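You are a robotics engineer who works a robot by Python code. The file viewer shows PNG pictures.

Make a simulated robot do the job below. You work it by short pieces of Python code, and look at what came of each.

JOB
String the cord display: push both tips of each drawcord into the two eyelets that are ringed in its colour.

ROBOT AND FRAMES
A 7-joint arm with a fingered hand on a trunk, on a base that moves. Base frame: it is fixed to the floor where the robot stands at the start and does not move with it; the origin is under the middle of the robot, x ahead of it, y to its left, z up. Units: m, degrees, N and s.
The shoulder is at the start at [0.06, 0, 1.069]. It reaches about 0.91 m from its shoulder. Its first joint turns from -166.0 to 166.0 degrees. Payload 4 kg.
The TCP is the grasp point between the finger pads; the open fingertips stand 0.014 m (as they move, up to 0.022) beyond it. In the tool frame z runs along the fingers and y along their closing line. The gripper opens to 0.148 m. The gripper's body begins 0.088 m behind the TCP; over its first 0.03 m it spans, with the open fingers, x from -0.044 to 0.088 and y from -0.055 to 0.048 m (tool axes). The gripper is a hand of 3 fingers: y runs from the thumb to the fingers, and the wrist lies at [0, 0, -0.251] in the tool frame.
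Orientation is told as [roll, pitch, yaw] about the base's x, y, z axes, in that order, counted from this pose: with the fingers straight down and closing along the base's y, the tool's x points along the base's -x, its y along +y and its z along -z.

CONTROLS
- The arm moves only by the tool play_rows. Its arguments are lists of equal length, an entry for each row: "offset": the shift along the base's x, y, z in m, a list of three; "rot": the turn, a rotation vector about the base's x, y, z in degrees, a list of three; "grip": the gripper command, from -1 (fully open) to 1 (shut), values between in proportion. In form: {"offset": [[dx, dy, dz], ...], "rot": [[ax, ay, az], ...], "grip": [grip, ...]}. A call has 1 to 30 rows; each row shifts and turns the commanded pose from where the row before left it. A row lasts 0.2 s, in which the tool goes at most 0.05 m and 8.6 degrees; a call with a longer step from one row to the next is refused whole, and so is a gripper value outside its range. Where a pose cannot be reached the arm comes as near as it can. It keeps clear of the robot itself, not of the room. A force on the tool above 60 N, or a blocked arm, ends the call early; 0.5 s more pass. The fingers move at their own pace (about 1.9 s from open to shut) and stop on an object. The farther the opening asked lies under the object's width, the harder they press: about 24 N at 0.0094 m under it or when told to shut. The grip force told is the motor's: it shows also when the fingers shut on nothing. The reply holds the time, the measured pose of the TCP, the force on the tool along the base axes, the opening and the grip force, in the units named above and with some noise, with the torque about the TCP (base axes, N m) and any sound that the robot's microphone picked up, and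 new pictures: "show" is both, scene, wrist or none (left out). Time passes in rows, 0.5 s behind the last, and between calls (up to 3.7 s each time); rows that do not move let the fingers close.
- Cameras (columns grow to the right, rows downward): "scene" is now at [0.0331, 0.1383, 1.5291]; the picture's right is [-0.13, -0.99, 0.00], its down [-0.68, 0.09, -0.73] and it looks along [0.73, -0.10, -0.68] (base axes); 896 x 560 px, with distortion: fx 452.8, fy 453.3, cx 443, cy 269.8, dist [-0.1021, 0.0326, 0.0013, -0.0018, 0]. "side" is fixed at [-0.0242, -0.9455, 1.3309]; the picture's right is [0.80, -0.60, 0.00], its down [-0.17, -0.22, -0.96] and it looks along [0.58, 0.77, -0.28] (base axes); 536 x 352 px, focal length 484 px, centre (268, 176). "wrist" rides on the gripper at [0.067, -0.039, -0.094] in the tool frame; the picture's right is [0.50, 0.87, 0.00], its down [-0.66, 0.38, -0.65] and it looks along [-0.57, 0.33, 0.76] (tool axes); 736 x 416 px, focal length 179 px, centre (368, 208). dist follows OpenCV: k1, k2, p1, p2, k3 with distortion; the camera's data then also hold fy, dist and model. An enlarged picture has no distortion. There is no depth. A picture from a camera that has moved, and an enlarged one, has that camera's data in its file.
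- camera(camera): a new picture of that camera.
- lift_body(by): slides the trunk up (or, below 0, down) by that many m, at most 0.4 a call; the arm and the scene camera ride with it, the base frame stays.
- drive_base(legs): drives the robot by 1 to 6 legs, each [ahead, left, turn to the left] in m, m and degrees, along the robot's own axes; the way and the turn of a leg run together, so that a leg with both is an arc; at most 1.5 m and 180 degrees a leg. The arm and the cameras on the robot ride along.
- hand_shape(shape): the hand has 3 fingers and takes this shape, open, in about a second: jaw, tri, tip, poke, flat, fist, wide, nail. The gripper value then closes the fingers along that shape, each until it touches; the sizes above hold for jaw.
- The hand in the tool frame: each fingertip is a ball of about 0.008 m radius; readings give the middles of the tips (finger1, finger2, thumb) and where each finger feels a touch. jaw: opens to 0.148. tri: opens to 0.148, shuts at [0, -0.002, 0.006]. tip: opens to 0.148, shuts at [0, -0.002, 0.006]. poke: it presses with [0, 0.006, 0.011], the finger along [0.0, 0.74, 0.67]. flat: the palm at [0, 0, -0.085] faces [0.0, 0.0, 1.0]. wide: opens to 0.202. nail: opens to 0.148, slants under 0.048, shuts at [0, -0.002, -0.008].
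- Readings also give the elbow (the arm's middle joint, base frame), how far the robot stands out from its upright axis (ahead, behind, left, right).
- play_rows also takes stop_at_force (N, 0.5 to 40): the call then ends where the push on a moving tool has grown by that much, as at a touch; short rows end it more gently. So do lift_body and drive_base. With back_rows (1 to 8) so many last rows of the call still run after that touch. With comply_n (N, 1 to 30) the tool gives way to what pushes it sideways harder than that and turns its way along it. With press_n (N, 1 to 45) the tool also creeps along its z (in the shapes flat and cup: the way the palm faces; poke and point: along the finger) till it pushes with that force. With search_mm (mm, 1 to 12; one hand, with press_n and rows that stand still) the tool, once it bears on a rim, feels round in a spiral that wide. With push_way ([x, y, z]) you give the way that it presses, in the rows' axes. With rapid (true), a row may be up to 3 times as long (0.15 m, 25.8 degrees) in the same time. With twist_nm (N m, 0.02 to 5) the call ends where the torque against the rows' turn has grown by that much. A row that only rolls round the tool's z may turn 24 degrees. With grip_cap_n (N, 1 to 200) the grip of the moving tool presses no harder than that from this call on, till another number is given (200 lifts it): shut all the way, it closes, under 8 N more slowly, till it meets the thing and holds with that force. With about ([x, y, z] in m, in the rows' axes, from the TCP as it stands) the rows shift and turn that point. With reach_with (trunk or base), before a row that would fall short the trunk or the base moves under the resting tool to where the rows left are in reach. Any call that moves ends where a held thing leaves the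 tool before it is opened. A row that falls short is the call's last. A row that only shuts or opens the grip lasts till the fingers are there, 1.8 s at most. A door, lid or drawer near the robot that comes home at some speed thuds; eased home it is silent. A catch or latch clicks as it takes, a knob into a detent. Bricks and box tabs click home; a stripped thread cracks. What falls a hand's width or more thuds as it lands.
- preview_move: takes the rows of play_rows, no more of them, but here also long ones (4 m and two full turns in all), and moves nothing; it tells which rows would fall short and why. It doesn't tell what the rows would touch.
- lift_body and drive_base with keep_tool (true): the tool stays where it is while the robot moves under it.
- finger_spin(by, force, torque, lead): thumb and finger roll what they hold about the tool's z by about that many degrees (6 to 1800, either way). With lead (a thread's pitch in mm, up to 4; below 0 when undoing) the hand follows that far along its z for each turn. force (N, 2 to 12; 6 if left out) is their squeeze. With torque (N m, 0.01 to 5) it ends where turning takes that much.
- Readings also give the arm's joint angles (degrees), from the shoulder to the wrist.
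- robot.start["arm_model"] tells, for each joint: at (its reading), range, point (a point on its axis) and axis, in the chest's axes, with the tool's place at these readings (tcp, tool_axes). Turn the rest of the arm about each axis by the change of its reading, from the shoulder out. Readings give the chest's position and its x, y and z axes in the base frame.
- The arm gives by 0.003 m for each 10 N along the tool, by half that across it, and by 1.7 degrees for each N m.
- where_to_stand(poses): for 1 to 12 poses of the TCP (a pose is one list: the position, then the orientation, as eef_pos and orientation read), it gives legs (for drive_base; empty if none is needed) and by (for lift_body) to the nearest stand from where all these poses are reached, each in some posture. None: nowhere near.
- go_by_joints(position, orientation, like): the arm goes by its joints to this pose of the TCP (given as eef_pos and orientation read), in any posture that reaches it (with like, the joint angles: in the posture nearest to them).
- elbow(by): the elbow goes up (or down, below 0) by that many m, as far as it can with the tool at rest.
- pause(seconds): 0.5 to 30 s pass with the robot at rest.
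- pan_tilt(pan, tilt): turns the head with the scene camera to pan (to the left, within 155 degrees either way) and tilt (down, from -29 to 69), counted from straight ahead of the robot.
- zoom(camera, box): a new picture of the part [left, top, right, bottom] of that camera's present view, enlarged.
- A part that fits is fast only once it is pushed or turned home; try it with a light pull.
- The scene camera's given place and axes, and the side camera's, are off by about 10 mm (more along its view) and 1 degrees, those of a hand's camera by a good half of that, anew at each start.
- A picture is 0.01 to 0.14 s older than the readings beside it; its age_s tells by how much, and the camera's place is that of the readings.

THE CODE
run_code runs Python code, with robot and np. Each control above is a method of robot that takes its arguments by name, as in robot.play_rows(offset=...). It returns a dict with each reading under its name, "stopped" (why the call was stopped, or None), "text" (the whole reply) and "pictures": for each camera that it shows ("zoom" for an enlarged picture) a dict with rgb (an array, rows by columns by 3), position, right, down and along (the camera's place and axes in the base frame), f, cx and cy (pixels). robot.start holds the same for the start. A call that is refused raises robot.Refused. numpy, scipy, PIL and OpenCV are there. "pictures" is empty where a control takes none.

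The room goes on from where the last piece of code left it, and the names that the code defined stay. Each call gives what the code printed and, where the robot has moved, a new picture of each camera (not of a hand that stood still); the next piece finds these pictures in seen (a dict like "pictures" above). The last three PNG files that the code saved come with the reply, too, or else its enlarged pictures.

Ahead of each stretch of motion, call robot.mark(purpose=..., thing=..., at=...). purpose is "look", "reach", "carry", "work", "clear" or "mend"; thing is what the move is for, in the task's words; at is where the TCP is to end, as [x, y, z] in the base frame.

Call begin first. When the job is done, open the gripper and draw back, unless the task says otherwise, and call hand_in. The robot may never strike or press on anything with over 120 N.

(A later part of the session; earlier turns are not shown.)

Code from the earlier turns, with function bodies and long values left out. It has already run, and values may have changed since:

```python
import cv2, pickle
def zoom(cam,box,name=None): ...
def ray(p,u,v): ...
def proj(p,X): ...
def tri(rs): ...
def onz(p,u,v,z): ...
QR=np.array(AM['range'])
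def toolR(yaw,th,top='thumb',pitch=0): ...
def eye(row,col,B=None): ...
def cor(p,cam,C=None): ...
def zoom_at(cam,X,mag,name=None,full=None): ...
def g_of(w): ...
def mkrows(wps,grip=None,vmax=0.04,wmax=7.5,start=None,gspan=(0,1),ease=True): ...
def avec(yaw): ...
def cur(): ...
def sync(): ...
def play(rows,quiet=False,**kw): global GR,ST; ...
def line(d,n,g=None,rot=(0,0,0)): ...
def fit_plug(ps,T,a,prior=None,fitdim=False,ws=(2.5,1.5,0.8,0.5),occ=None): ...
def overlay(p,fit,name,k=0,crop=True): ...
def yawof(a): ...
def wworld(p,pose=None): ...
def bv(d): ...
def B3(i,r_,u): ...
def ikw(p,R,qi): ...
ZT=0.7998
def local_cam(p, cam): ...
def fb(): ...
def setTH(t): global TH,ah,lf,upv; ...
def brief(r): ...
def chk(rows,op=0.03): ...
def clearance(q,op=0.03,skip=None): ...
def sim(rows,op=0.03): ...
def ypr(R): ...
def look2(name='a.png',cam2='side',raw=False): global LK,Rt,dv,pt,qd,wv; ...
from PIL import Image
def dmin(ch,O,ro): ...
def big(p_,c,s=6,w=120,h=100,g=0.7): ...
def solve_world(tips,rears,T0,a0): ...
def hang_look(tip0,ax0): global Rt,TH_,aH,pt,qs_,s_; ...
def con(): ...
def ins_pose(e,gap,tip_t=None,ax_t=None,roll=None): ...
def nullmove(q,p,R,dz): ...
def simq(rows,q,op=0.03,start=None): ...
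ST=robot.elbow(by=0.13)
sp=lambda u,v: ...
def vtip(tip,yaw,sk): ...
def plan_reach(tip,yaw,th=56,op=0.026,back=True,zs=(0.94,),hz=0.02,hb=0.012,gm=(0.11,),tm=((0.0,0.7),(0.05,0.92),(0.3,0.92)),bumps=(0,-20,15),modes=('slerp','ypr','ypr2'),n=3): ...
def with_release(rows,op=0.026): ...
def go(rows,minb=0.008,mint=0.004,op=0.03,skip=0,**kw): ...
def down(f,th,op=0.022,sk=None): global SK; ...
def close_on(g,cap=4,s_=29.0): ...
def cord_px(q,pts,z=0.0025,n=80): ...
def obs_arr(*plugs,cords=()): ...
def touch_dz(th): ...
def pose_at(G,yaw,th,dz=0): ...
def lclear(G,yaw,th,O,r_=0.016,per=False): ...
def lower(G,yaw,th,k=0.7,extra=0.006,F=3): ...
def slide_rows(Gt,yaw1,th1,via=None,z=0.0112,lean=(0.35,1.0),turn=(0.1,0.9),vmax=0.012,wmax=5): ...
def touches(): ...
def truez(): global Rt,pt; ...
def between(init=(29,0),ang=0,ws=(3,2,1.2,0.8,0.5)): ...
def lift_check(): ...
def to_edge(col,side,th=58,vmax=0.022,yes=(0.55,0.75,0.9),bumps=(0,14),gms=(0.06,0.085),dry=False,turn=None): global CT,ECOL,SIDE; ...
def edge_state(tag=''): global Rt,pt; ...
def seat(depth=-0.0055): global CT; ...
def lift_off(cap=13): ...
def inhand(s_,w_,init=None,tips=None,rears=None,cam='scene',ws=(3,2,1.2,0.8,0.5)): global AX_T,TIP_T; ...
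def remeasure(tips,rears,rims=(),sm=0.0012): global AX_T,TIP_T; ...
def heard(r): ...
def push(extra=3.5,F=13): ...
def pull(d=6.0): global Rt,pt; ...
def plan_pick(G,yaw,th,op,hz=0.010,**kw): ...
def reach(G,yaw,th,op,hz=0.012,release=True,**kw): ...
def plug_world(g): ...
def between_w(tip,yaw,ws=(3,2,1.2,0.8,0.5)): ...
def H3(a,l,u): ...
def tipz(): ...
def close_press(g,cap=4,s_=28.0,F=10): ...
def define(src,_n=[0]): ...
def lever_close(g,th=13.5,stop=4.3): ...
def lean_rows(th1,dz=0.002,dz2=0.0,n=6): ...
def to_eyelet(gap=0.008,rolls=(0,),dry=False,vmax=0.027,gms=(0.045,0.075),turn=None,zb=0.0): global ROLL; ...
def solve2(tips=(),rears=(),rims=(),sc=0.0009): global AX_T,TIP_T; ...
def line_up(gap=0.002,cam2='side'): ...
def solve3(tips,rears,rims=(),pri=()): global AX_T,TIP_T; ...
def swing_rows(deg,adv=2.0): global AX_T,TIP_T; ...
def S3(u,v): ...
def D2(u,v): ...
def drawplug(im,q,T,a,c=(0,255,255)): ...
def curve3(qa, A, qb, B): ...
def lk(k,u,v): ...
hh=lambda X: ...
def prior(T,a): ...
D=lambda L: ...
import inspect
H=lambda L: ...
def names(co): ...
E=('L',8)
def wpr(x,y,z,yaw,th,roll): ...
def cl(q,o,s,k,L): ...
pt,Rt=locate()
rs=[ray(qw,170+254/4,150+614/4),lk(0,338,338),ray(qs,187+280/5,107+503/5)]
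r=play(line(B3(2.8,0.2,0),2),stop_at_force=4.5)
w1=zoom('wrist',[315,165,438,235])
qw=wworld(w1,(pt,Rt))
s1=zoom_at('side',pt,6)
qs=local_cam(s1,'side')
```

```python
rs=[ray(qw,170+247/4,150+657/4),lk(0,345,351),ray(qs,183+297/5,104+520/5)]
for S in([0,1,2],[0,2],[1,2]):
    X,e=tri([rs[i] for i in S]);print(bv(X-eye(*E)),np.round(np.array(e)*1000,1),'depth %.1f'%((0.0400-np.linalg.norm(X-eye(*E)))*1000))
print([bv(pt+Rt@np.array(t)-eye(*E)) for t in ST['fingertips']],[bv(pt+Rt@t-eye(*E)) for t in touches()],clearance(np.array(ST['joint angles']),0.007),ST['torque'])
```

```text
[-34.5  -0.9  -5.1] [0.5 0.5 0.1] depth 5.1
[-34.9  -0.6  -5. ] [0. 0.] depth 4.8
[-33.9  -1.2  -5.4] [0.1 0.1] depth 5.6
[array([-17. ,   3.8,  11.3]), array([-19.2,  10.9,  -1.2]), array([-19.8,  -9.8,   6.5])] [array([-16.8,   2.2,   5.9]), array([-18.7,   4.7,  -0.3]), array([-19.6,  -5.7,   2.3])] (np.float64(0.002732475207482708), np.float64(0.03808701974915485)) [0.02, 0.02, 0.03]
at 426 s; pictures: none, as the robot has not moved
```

```python
recentre(5.1,s=28.5,off=23,op=0.022,cam2='side',sag=0.17);con();print(fb())
w1=zoom('wrist',[315,165,438,235]);qw=wworld(w1,(pt,Rt));Image.fromarray(big(w1,(330,210),3,320,260,0.7)).save('w.png')
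```

```text
rows 4 clear board -0.003 table 0.016 ik True min|q6| 56 end [-1, 62, -22, 107, -23, -73, 108]
t 427.6 tcp [0.8894, -0.152, 0.8541] F [0.2, -1.0, 0.5] grip 0.0232 0.0 q [0, 62, -21, 107, -24, -73, 107]
hole - tip [-4.8 -1.7  1.3] axis [0.9863 0.0018 0.1649] cmd-true [ 0.3 -1.3  0.7]
  centre [-23.3   1.7  -6. ]
  centres [[17.3, 0.9, 20.1], [-1.8, -16.7, -0.9], [-1.5, 16.5, -0.0]] contacts []
[0.1 1.  0.5]
origin 170 80 3
at 428 s; pictures: scene, wrist, side, a.png, w.png
```

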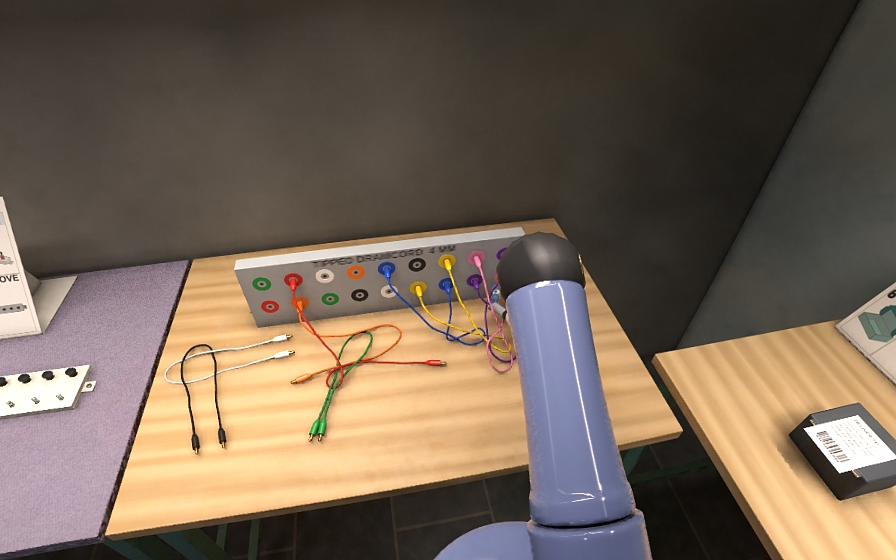

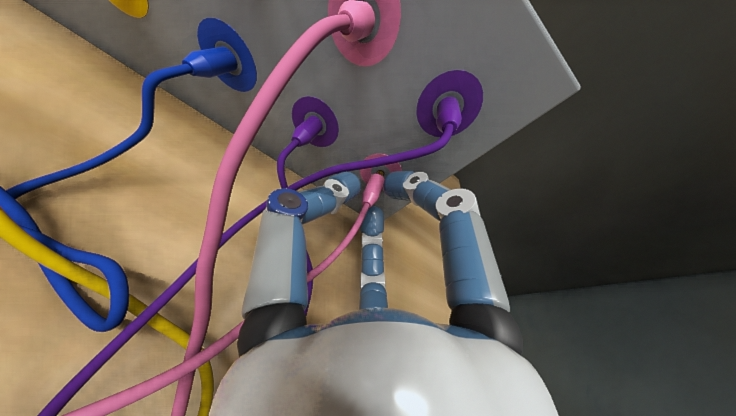

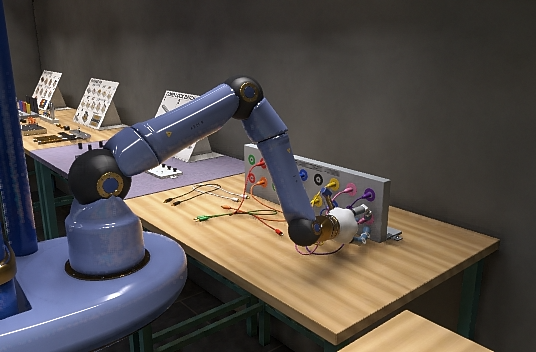

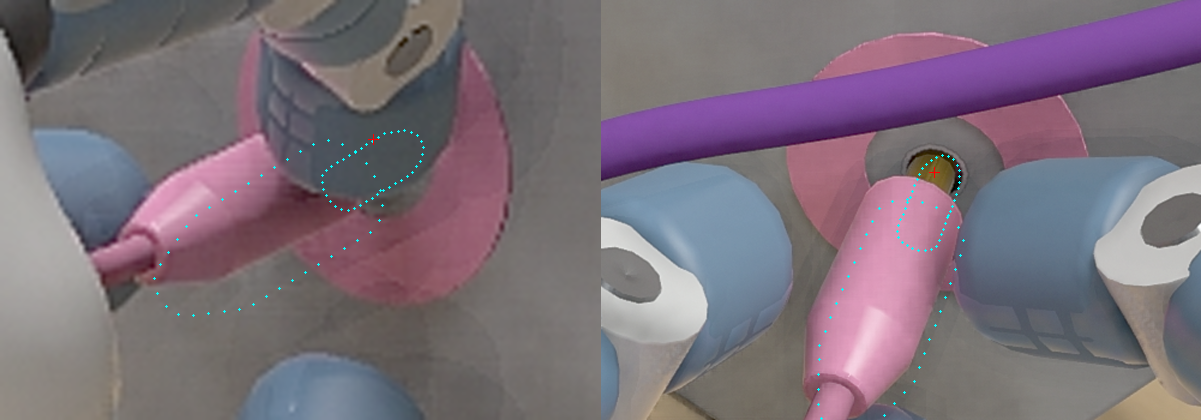

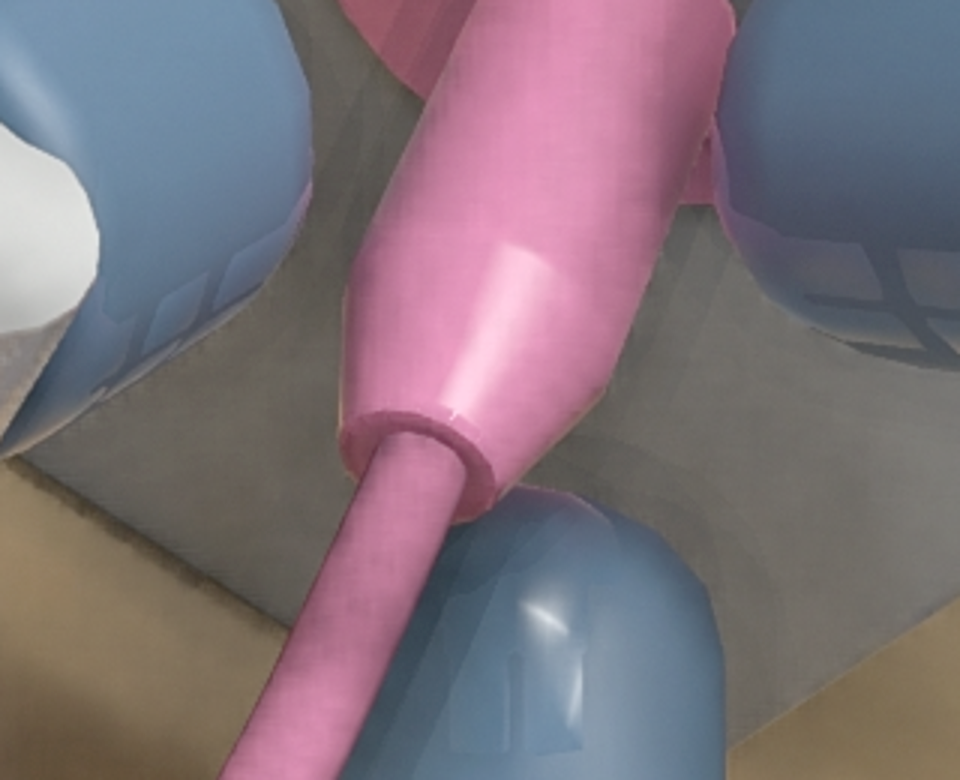

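```python
clamp([(0,143,257),(1,835,397)])
```

```text
depth 3.2 axis [0.9915 0.0418 0.1236] e 0.2
  shift [-1.2 -2.7  2.9]
t 429.1 tcp [0.8893, -0.1482, 0.8579] F [-0.4, -1.3, 1.6] grip 0.013 9.8 q [0, 61, -21, 108, -24, -73, 107]
  centres [[12.5, -0.1, 16.3], [1.2, -9.8, 1.9], [1.0, 10.9, 2.0]] contacts [[11.0, -0.8, 10.6], [2.1, -5.9, 5.4], [0.4, 5.5, 3.7]]
  force [0.7 0.8 1.2]
hole - tip [-3.8  0.7 -0.9] axis [0.9912 0.0411 0.1261] cmd-true [-0.4 -0.5  0.3]
at 429 s; pictures: scene, wrist, side, a.png
```

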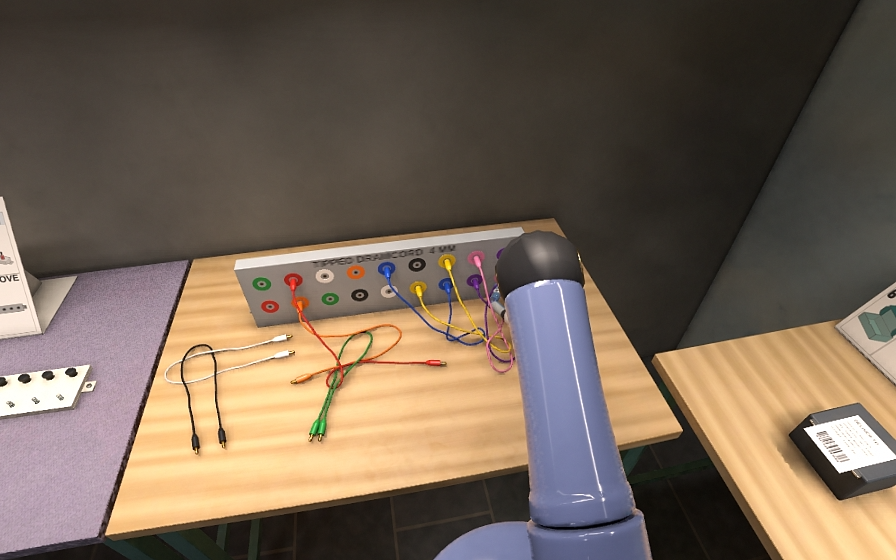

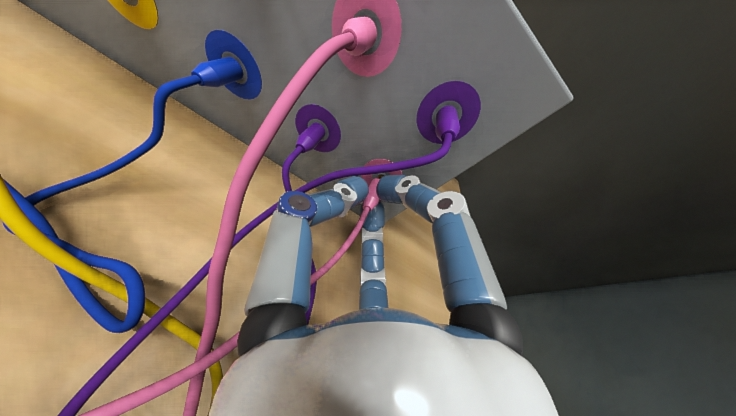

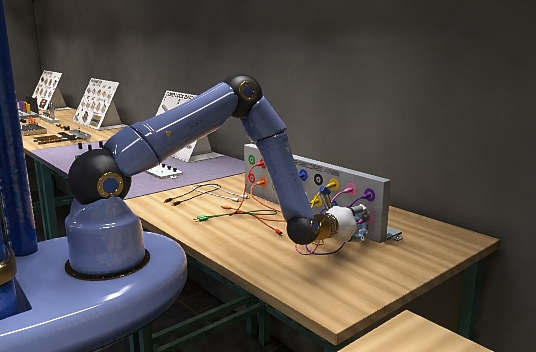

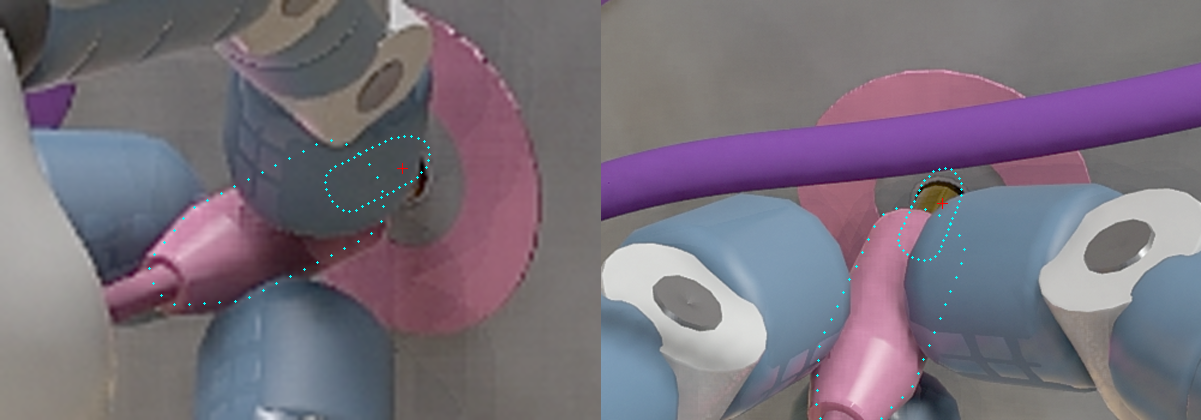

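```python
define('''
def straighten(feed_=1.0,cam2='side'):
    n,rv,u=bframe();p,R=cur();a0=Rt@AX_T;T=pt+Rt@TIP_T;d=(T-eye(*E))@n;Pv=T-a0*d*0.6;pv=Rt.T@(Pv-pt);k=np.cross(a0,n);s=np.linalg.norm(k);dR=rod(k/s,np.arcsin(s))
    e=eye(*E)-Pv;e-=n*(e@n);R2=dR@R
    r=play(mkrows([(p+R@pv+e*0.8+n*feed_/1000-R2@pv,R2)],vmax=0.004,wmax=4),stop_at_force=6);con();print('  force',fb());look2('/tmp/a.png',cam2)
''')
straighten()
```

```text
t 430.1 tcp [0.889, -0.1487, 0.8612] F [0.2, 0.7, 1.5] grip 0.0129 9.9 q [-1, 58, -24, 108, -32, -65, 113]
  centres [[12.5, -0.1, 16.3], [1.2, -9.8, 1.9], [1.3, 10.4, 2.4]] contacts [[10.0, 0.6, 10.5], [2.3, -4.6, 5.1], [1.2, 5.4, 4.6]]
  force [ 0.2 -0.7  1.5]
hole - tip [-3.9  0.7 -0.4] axis [ 1.     -0.0008  0.0069] cmd-true [0.6 0.1 0.2]
at 430 s; pictures: scene, wrist, side, a.png
```

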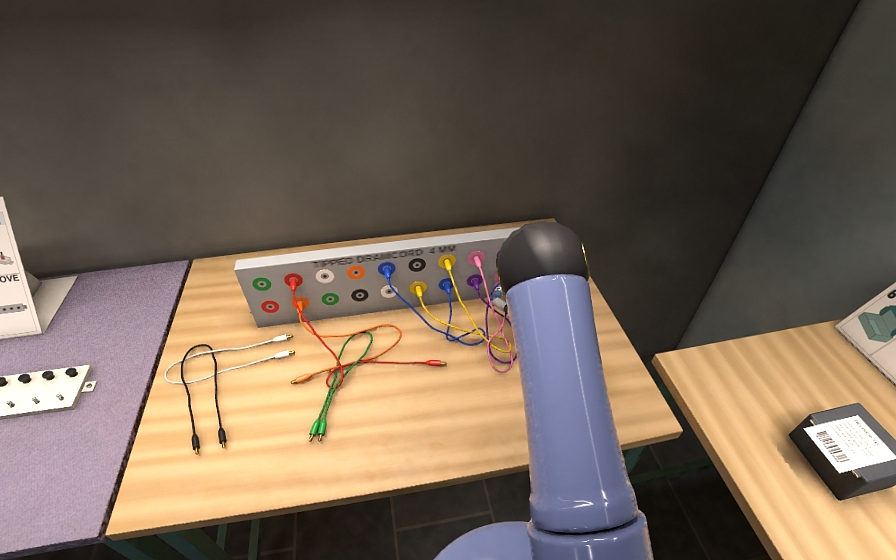

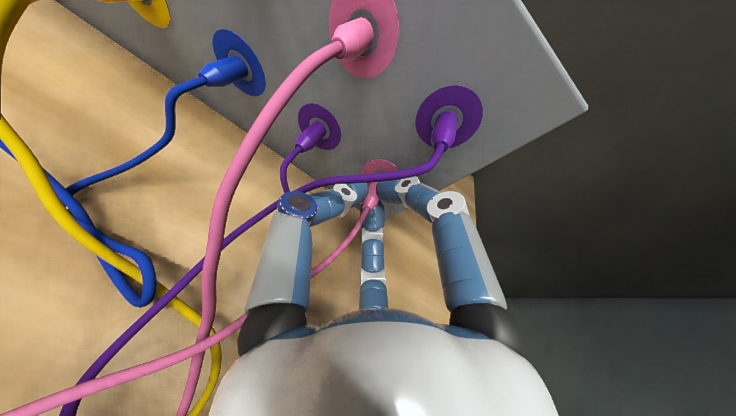

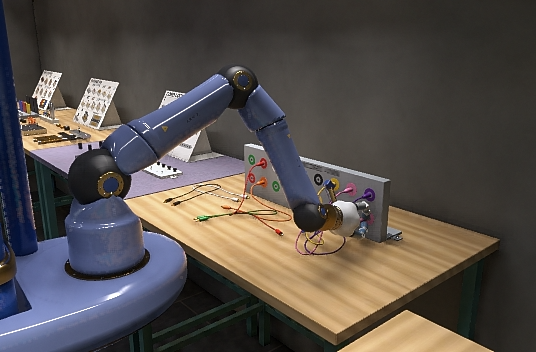

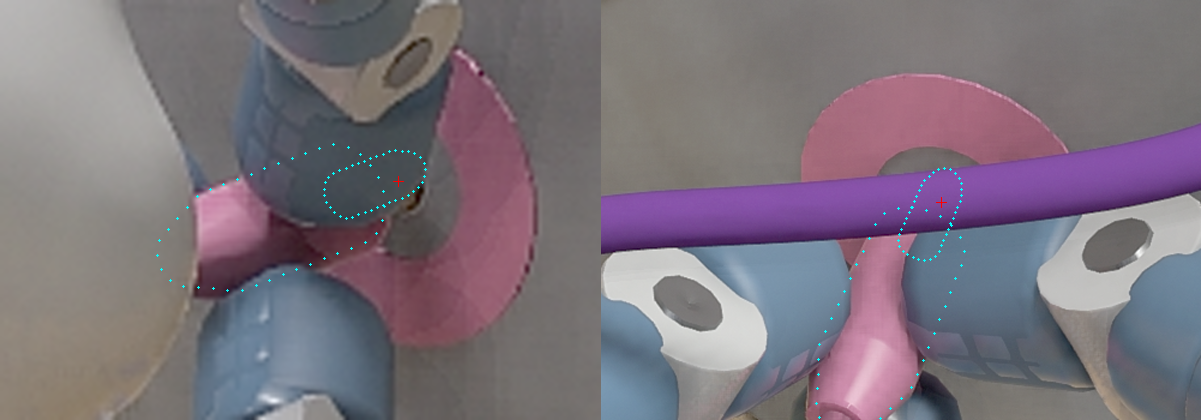

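```python
home()
```

```text
t 431.4 tcp [0.8976, -0.1491, 0.8635] F [-8.3, -1.9, 0.8] grip 0.0126 14.2 q [-1, 58, -24, 105, -32, -63, 114] heard: snap
  centres [[10.0, -0.0, 14.9], [-0.5, -8.4, 2.4], [0.9, 11.1, 2.5]] contacts [[8.8, -0.0, 10.5], [0.9, -5.0, 3.6], [1.3, 6.5, 3.6]]
  force [-8.4  1.4  0.8] ['heard: snap']
hole - tip [-14.1  -0.1  -2. ] axis [1.     0.0007 0.0036] cmd-true [ 3.5 -0.7 -1.2]
t 432.5 tcp [0.8966, -0.149, 0.8629] F [2.6, -1.5, 1.9] grip 0.011 14.2 q [-1, 58, -24, 106, -32, -64, 114]
  pull 2.5 N, hole-tip [-12.4   0.5  -1.8]
10 done
at 432 s; pictures: scene, wrist, side, a.png
```

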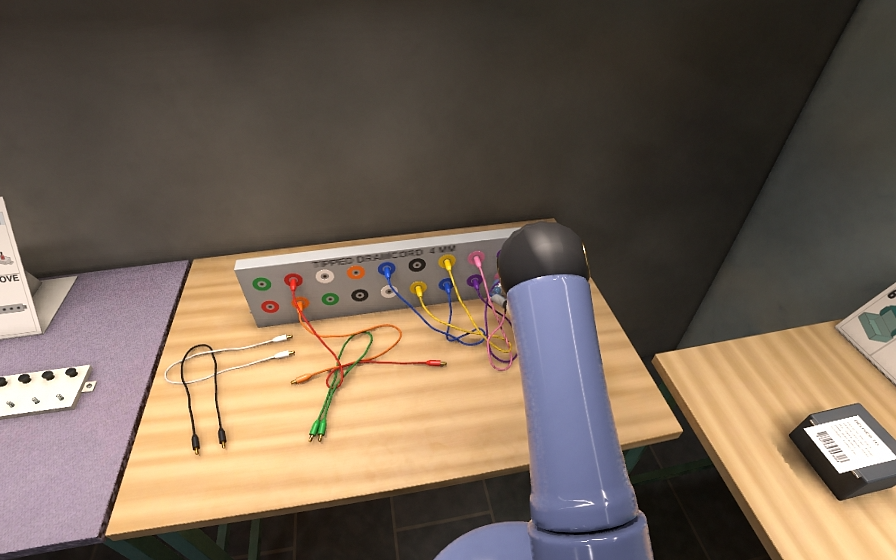

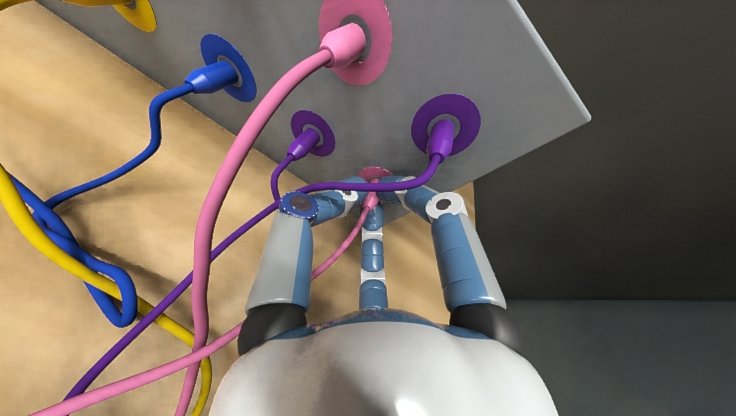

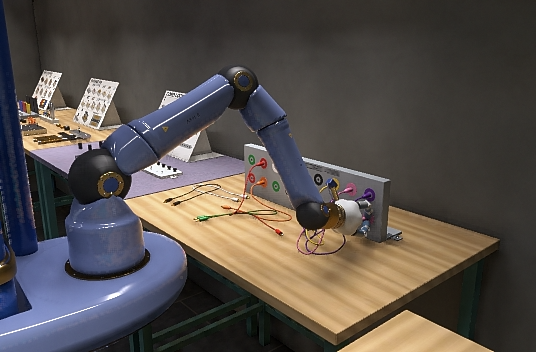

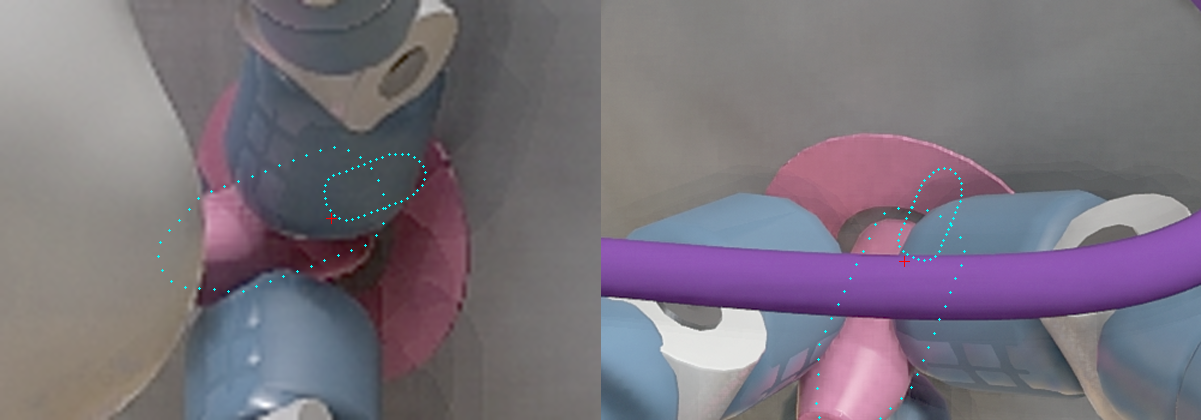

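```python
c1=zoom('scene',[270,310,460,450],'c.png');s1=zoom('side',[185,195,295,245]);Image.fromarray(cv2.resize(s1['rgb'],None,fx=2,fy=2,interpolation=cv2.INTER_CUBIC)).save('s.png');c2=zoom('scene',[155,320,305,460],'c2.png')
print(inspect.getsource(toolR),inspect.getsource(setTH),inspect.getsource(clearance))
```

```text
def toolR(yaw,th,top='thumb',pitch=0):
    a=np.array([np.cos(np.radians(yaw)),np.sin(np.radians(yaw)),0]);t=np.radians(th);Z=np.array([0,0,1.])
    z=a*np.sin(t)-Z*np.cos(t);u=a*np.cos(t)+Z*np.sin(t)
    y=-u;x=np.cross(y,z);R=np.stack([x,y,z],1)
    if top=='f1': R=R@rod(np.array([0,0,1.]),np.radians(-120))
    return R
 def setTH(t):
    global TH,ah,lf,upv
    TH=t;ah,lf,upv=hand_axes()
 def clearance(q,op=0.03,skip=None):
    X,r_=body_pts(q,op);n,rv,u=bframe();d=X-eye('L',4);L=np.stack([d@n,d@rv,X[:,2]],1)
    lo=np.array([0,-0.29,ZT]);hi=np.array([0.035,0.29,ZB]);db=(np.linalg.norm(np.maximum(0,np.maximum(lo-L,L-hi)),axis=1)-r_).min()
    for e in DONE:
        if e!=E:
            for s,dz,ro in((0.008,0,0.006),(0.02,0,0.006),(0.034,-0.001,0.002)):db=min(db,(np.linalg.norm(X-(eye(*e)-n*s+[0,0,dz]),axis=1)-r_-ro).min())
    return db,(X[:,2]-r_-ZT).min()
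at 432 s; pictures: c.png, s.png, c2.png
```

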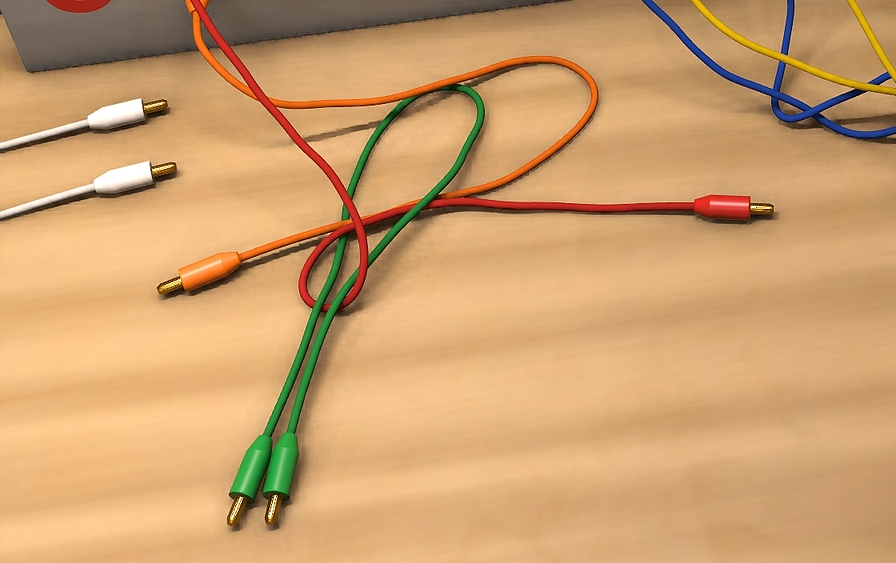

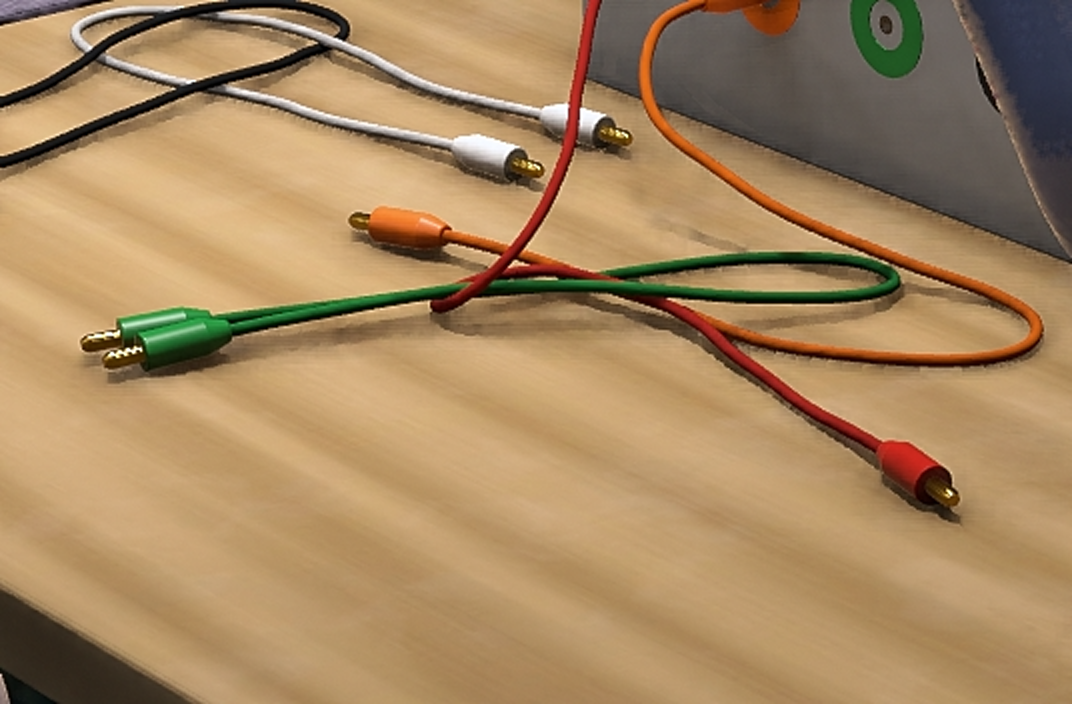

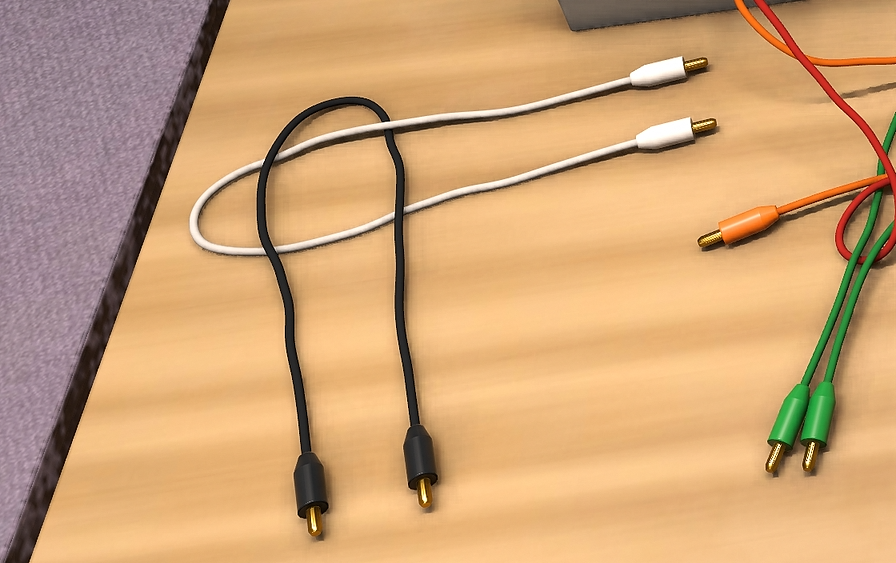

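```python
COL='red'
c3=zoom_at('scene',np.array([0.745,0.02,0.805]),6);s3=zoom_at('side',np.array([0.745,0.02,0.805]),6);qc=local_cam(c3,'scene');qs=local_cam(s3,'side');qc1=local_cam(c1,'scene')
A=onz(qc1,774,210,ZT+0.0058);B=onz(qc1,696,206,ZT+0.0058)
f=fit_plug([qc,qs],A,A-B,ws=(2,1.2,0.7,0.5));print(f['T'],f['a'],yawof(f['a']),f['n'],f['inl']);RT_,RY_=f['T'],yawof(f['a'])
Image.fromarray(np.hstack([cv2.resize(overlay(q,f,None,k),(500,400)) for k,q in enumerate([qc,qs])])).save('a.png')
setTH(50);print(ypr(cur()[1]))
W=[wpr(0.80,-0.175,0.895,0,58,-12),wpr(0.735,-0.19,0.925,-35,50,0),wp(0.735,-0.19,0.925,-72,36),wp(0.75,-0.19,0.925,RY_,22)]
rows=leave(W,op=0.019,op0=0.024,back=(-25,0,6),first=(-0.5,0,0,0.0135),dry=True);o,Q=sim(rows,0.02);print(Q.round())
```

```text
[ 0.7435 -0.0016  0.8058] [-0.1787 -0.9839 -0.0052] -100.29637689635919 241 185
[ -3.9513  17.0257 -25.0782]
  rows 19 board -0.000 table 0.027 ik True q6 3 margin 11 step 13 [-36.  58. -68.  87.  34.  64. 129.]
[[ -1.  58. -24. 106. -32. -64. 114.]
 [ -1.  57. -24. 106. -32. -64. 114.]
 [ -1.  56. -24. 111. -33. -66. 112.]
 [ -3.  49. -28. 118. -36. -63. 110.]
 [ -5.  43. -32. 124. -40. -58. 108.]
 [-10.  37. -35. 129. -38. -50. 106.]
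 [-16.  33. -38. 133. -29. -42. 103.]
 [-24.  30. -42. 135. -18. -34.  99.]
 [-34.  29. -48. 136.  -5. -26.  95.]
 [-45.  33. -55. 134.   7. -17.  92.]
 [-50.  37. -60. 130.  14.  -7.  93.]
 [-52.  41. -63. 125.  19.   3.  96.]
 [-53.  45. -66. 120.  22.  13. 100.]
 [-53.  49. -68. 115.  25.  23. 104.]
 [-51.  52. -70. 110.  26.  32. 109.]
 [-49.  54. -70. 105.  27.  40. 113.]
 [-45.  55. -70. 100.  29.  47. 118.]
 [-42.  56. -69.  95.  31.  54. 122.]
 [-38.  57. -69.  90.  33.  61. 127.]
 [-36.  58. -68.  87.  34.  64. 129.]]
at 432 s; pictures: a.png
```

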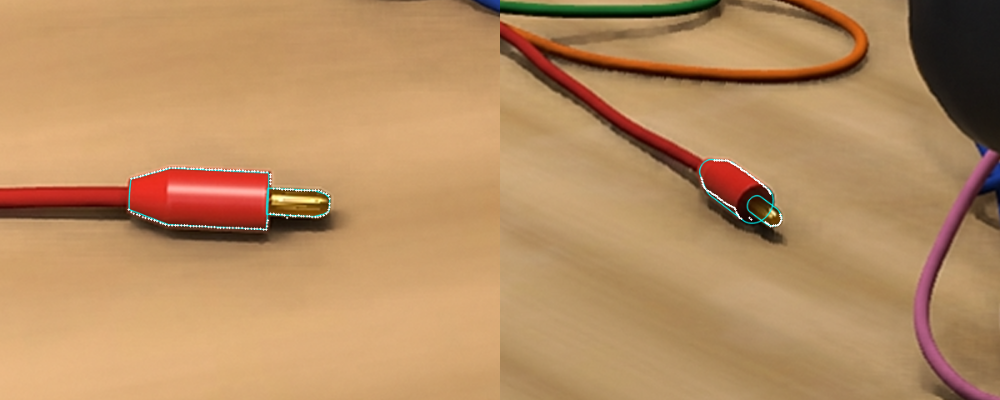

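```python
print(QR.T)
for nm,W in [('a',[wpr(0.80,-0.175,0.895,0,60,-12),wpr(0.745,-0.19,0.93,-40,62,0),wp(0.735,-0.19,0.93,-80,58),wp(0.75,-0.19,0.925,RY_,40)]),
             ('b',[wpr(0.80,-0.175,0.895,0,60,-12),wpr(0.745,-0.19,0.93,-40,68,0),wp(0.735,-0.19,0.93,-85,62),wp(0.75,-0.19,0.925,RY_,45),wp(0.75,-0.19,0.925,RY_,14)])]:
    rows=leave(W,op=0.019,op0=0.024,back=(-25,0,6),first=(-0.5,0,0,0.0135),dry=True);o,Q=sim(rows,0.02);print(nm);print(Q[4::2].round())
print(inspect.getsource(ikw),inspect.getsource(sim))
```

```text
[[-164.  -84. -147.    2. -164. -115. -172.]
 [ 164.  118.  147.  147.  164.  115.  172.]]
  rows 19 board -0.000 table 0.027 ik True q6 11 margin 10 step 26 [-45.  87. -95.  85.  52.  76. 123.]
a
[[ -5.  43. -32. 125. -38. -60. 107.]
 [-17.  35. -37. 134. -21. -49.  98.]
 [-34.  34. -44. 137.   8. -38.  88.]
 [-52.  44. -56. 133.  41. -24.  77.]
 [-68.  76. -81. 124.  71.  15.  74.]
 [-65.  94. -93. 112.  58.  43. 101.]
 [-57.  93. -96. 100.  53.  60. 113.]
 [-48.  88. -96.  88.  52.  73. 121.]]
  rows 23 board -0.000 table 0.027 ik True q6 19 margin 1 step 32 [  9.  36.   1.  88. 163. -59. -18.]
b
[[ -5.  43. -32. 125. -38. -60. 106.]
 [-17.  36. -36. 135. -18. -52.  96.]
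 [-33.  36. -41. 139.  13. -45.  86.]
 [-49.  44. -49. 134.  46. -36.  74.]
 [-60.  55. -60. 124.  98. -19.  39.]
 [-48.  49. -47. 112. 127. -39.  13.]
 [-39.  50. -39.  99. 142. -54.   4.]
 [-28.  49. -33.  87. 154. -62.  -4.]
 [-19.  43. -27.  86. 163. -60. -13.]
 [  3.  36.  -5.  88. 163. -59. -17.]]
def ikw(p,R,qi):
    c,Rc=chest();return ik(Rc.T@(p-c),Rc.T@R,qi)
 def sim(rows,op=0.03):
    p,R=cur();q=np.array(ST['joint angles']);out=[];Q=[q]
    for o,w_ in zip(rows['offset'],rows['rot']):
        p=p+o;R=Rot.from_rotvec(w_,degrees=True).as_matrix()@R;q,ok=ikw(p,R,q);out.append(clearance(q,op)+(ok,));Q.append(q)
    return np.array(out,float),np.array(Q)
at 432 s; pictures: none, as the robot has not moved
```

```python
W=[wpr(0.80,-0.175,0.895,0,62,-12),wpr(0.745,-0.19,0.93,-40,68,0),wp(0.735,-0.19,0.93,-82,63),wp(0.745,-0.19,0.925,RY_,45)]
rows=leave(W,op=0.019,op0=0.024,back=(-25,0,6),first=(-0.5,0,0,0.0135),dry=True);print(sim(rows,0.024)[0][:6,:2].round(4).T)
leave(W,op=0.019,op0=0.024,back=(-25,0,6),first=(-0.5,0,0,0.0135),minb=-0.003,thing='red drawcord tip');E=('L',0)
print(ST['text'][ST['text'].find('robot x'):][:300]);zoom('scene',[400,235,560,400],'c.png')
```

```text
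rows 19 board -0.000 table 0.027 ik True q6 23 margin 8 step 29 [-25.  48. -31.  86. 156. -64.  -5.]
[[-0.0001  0.0156  0.0301  0.0564  0.0769  0.0931]
 [ 0.027   0.0318  0.0487  0.0695  0.0839  0.0942]]
  rows 19 clear board -0.000 table 0.027 ik True min|q6| 23 end [-25, 48, -31, 86, 156, -64, -5]
t 436.8 tcp [0.7437, -0.1926, 0.9351] F [0.1, -0.2, 1.0] grip 0.0185 0.1 q [-21, 46, -24, 86, 151, -65, -2]
  only 0 eyelets
  true z of tips [143.8, 126.2, 125.9] contacts [] cmd-true [ 0.5  0.4 -1.1]
robot x, y, heading: [0.1915, -0.0671, 0.8]
stands out: [0.658, 0.345, 0.326, 0.318]
chest position: [0.1877, -0.0705, 1.0697]
chest axes: [[1.0, 0.0099, 0.0], [-0.0099, 1.0, 0.0002], [0.0, -0.0002, 1.0]]
head pan, tilt: [-7.7, 42.9]
at 437 s; pictures: scene, wrist, side, c.png
```

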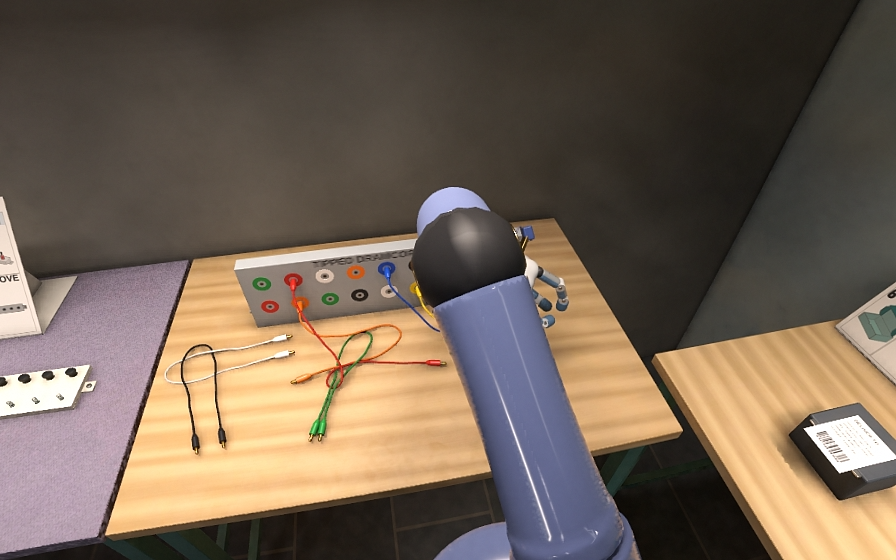

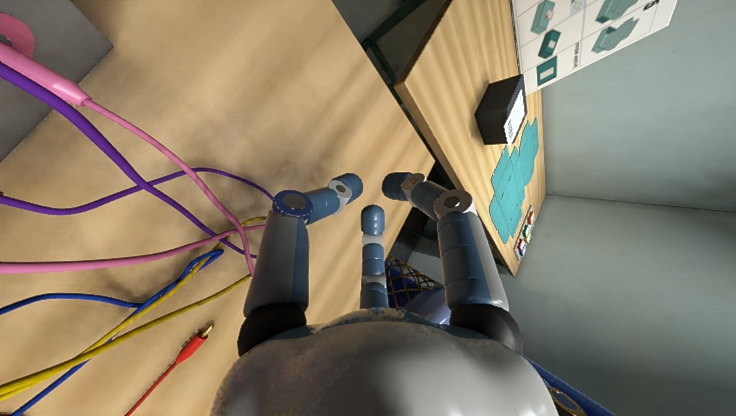

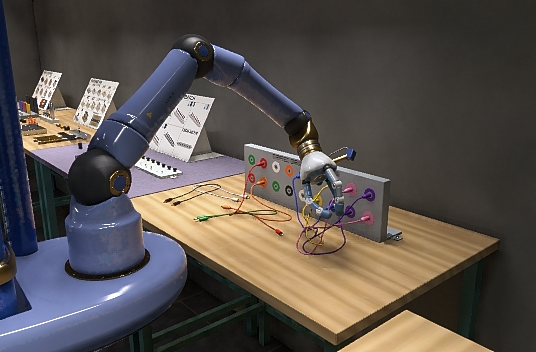

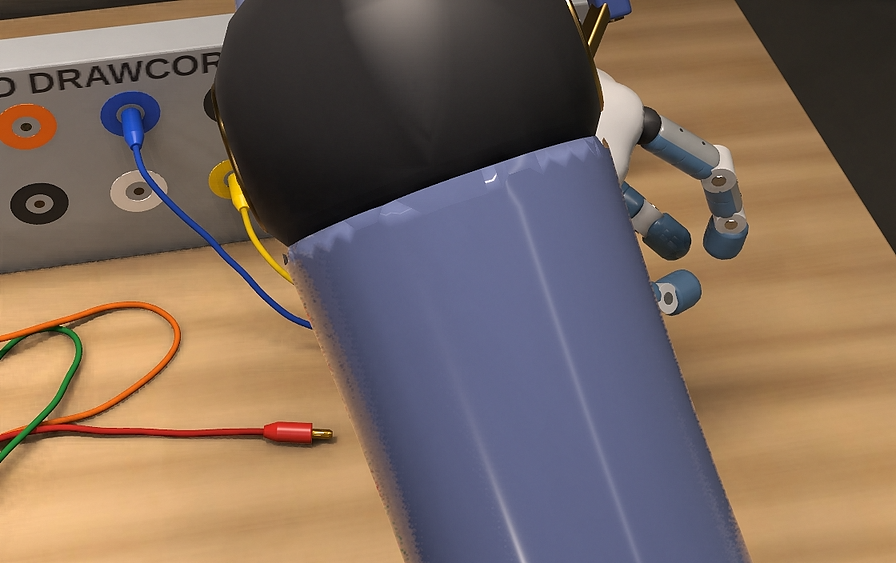

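```python
ps=cor(robot.camera(camera='scene')['pictures']['scene'],'scene')
print([onz(ps,u,v,ZT).round(3) for u,v in[(108,538),(300,504),(450,476),(680,433)]]);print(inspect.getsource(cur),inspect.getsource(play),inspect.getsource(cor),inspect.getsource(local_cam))
```

```text
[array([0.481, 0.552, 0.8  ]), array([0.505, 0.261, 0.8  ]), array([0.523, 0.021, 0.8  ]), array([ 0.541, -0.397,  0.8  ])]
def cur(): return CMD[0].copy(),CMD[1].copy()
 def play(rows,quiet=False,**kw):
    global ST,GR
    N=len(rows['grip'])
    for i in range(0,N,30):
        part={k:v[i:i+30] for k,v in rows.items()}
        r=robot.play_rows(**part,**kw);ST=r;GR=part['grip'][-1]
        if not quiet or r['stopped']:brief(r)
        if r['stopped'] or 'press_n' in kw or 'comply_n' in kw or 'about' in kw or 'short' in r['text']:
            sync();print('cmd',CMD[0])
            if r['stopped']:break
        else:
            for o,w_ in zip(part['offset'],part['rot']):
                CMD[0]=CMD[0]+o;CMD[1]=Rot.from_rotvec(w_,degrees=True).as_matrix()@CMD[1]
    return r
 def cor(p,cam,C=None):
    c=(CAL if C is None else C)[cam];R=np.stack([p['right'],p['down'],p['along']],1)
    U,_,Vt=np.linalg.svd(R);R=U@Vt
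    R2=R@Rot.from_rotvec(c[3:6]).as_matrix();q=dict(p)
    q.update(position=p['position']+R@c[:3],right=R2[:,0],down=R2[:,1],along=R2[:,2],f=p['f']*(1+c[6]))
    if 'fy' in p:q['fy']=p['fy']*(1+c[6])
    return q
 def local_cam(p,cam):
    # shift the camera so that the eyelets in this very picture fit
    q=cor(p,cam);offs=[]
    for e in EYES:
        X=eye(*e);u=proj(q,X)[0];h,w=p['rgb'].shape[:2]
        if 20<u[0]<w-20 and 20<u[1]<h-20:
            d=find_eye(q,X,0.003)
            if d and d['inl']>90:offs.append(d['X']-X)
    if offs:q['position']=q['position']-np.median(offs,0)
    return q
at 437 s; pictures: none, as the robot has not moved
```

```python
robot.mark(purpose='reach',thing='red drawcord tip',at=(cur()[0]+[-0.012,0.22,0]).tolist())
r=robot.drive_base(legs=[[-0.010,0.22,0]]);ST=r;brief(r);sync();print(r['stopped'],r['text'][r['text'].find('robot x'):][:260]);truez()
```

```text
t 438.9 tcp [0.7324, 0.0397, 0.9356] F [0.4, 0.5, 0.2] grip 0.0185 0.1 q [-21, 46, -24, 87, 151, -65, -2]
None robot x, y, heading: [0.1773, 0.1559, 0.7]
stands out: [0.658, 0.343, 0.326, 0.292]
chest position: [0.1742, 0.1601, 1.0696]
chest axes: [[0.9999, 0.0129, -0.0002], [-0.0129, 0.9999, 0.0001], [0.0002, -0.0001, 1.0]]
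head pan, tilt: [-7.7, 42.9]
  only 0 eyelets
  true z of tips [143.7, 126.1, 125.8] contacts [] cmd-true [-1.9  0.1 -0.7]
at 439 s; pictures: scene, wrist, side, 2061_zoom.png, 2062_zoom.png, 2063_zoom.png
```

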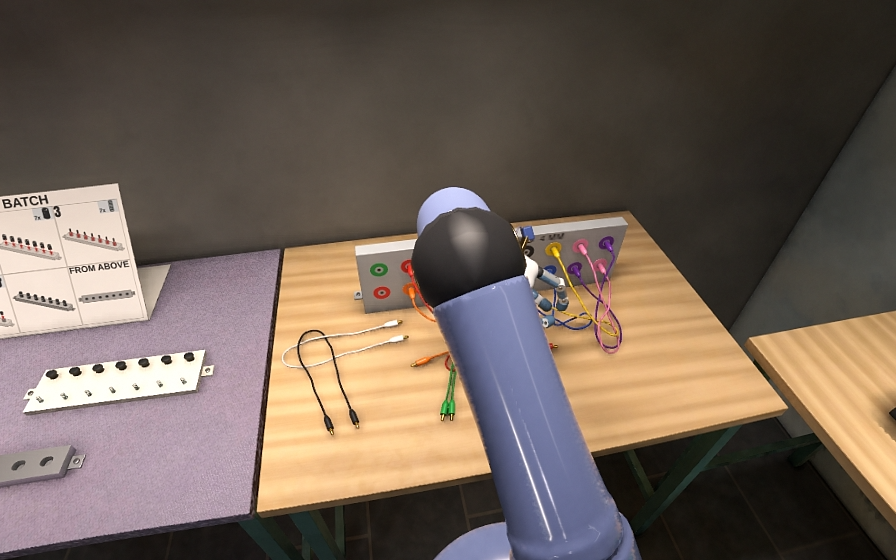

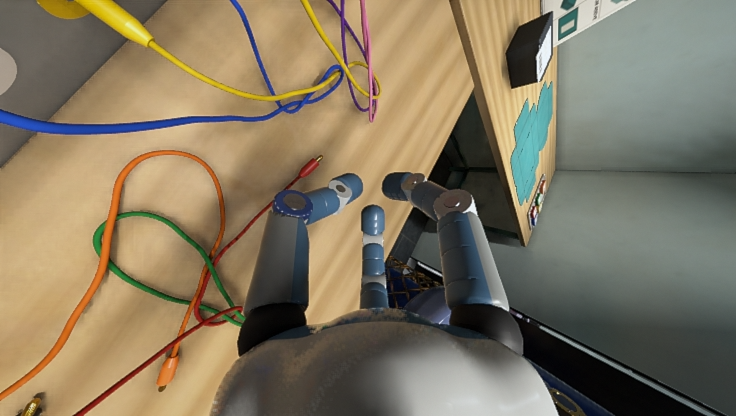

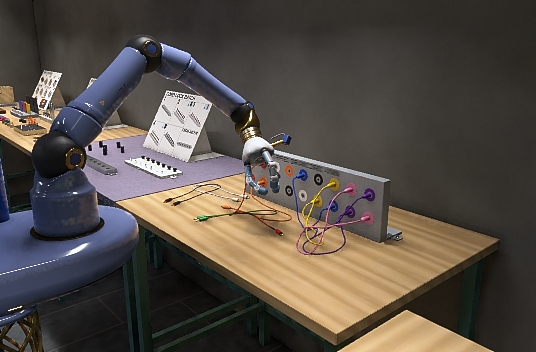

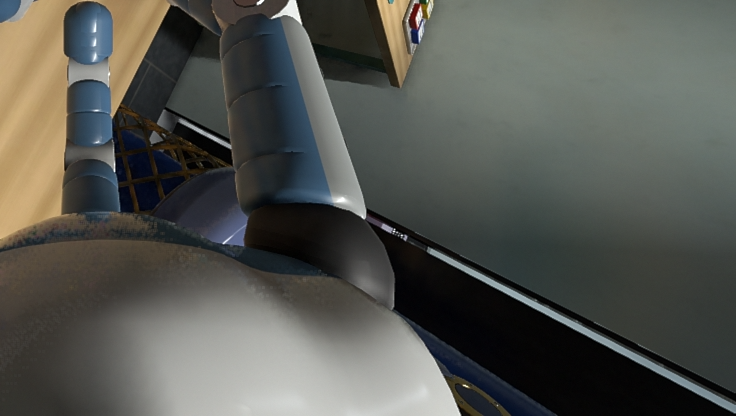

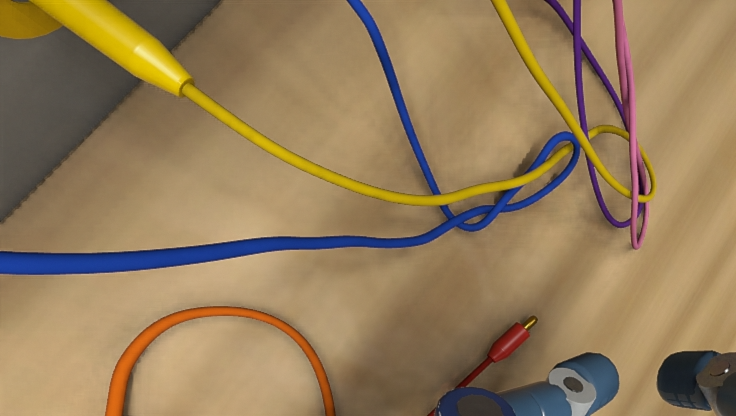

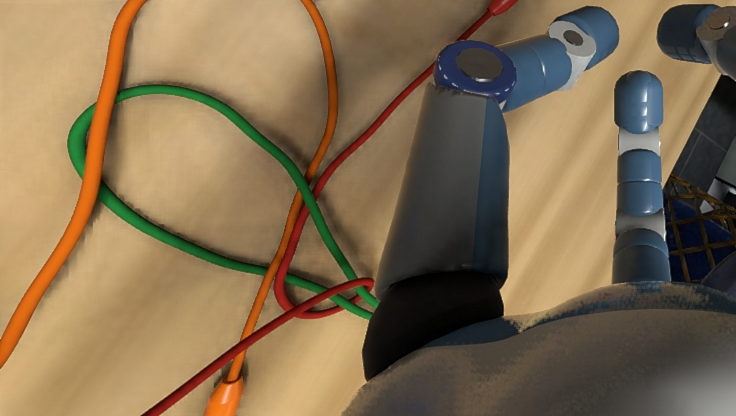

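```python
c3=zoom('scene',[340,235,450,325],'c.png');print('scene shift',((local_cam(c3,'scene')['position']-cor(c3,'scene')['position'])*1000).round(1))
T,y=wrist_plug((322,156),(299,177));print(RT_,RY_)
G_=RT_-0.0305*avec(RY_);setTH(13.5)
rows=mkrows([wp(0.742,0.034,0.875,RY_,26),wp(G_[0],G_[1],ZT+0.021,RY_,13.5)],vmax=0.03,wmax=7);rows['grip']=[g_of(0.019)]*len(rows['grip']);chk(rows,0.019);print(robot.preview_move(**rows)['text'])
```

```text
scene shift [ 0.  -0.2  0.1]
  [ 0.7429 -0.0014  0.8055] yaw -99.4 (click -100.3, len 41.4) 143 127
[ 0.7435 -0.0016  0.8058] -100.29637689635919
  rows 6 clear board 0.040 table 0.011 ik True min|q6| 48 end [9, 47, -1, 87, 163, -48, -17]
every row is in reach
fingertips at the last pose, as now bent (base frame): [[0.746, 0.004, 0.827], [0.735, 0.031, 0.821], [0.764, 0.026, 0.821]]
at 439 s; pictures: scene, wrist, side, c.png, b.png
```

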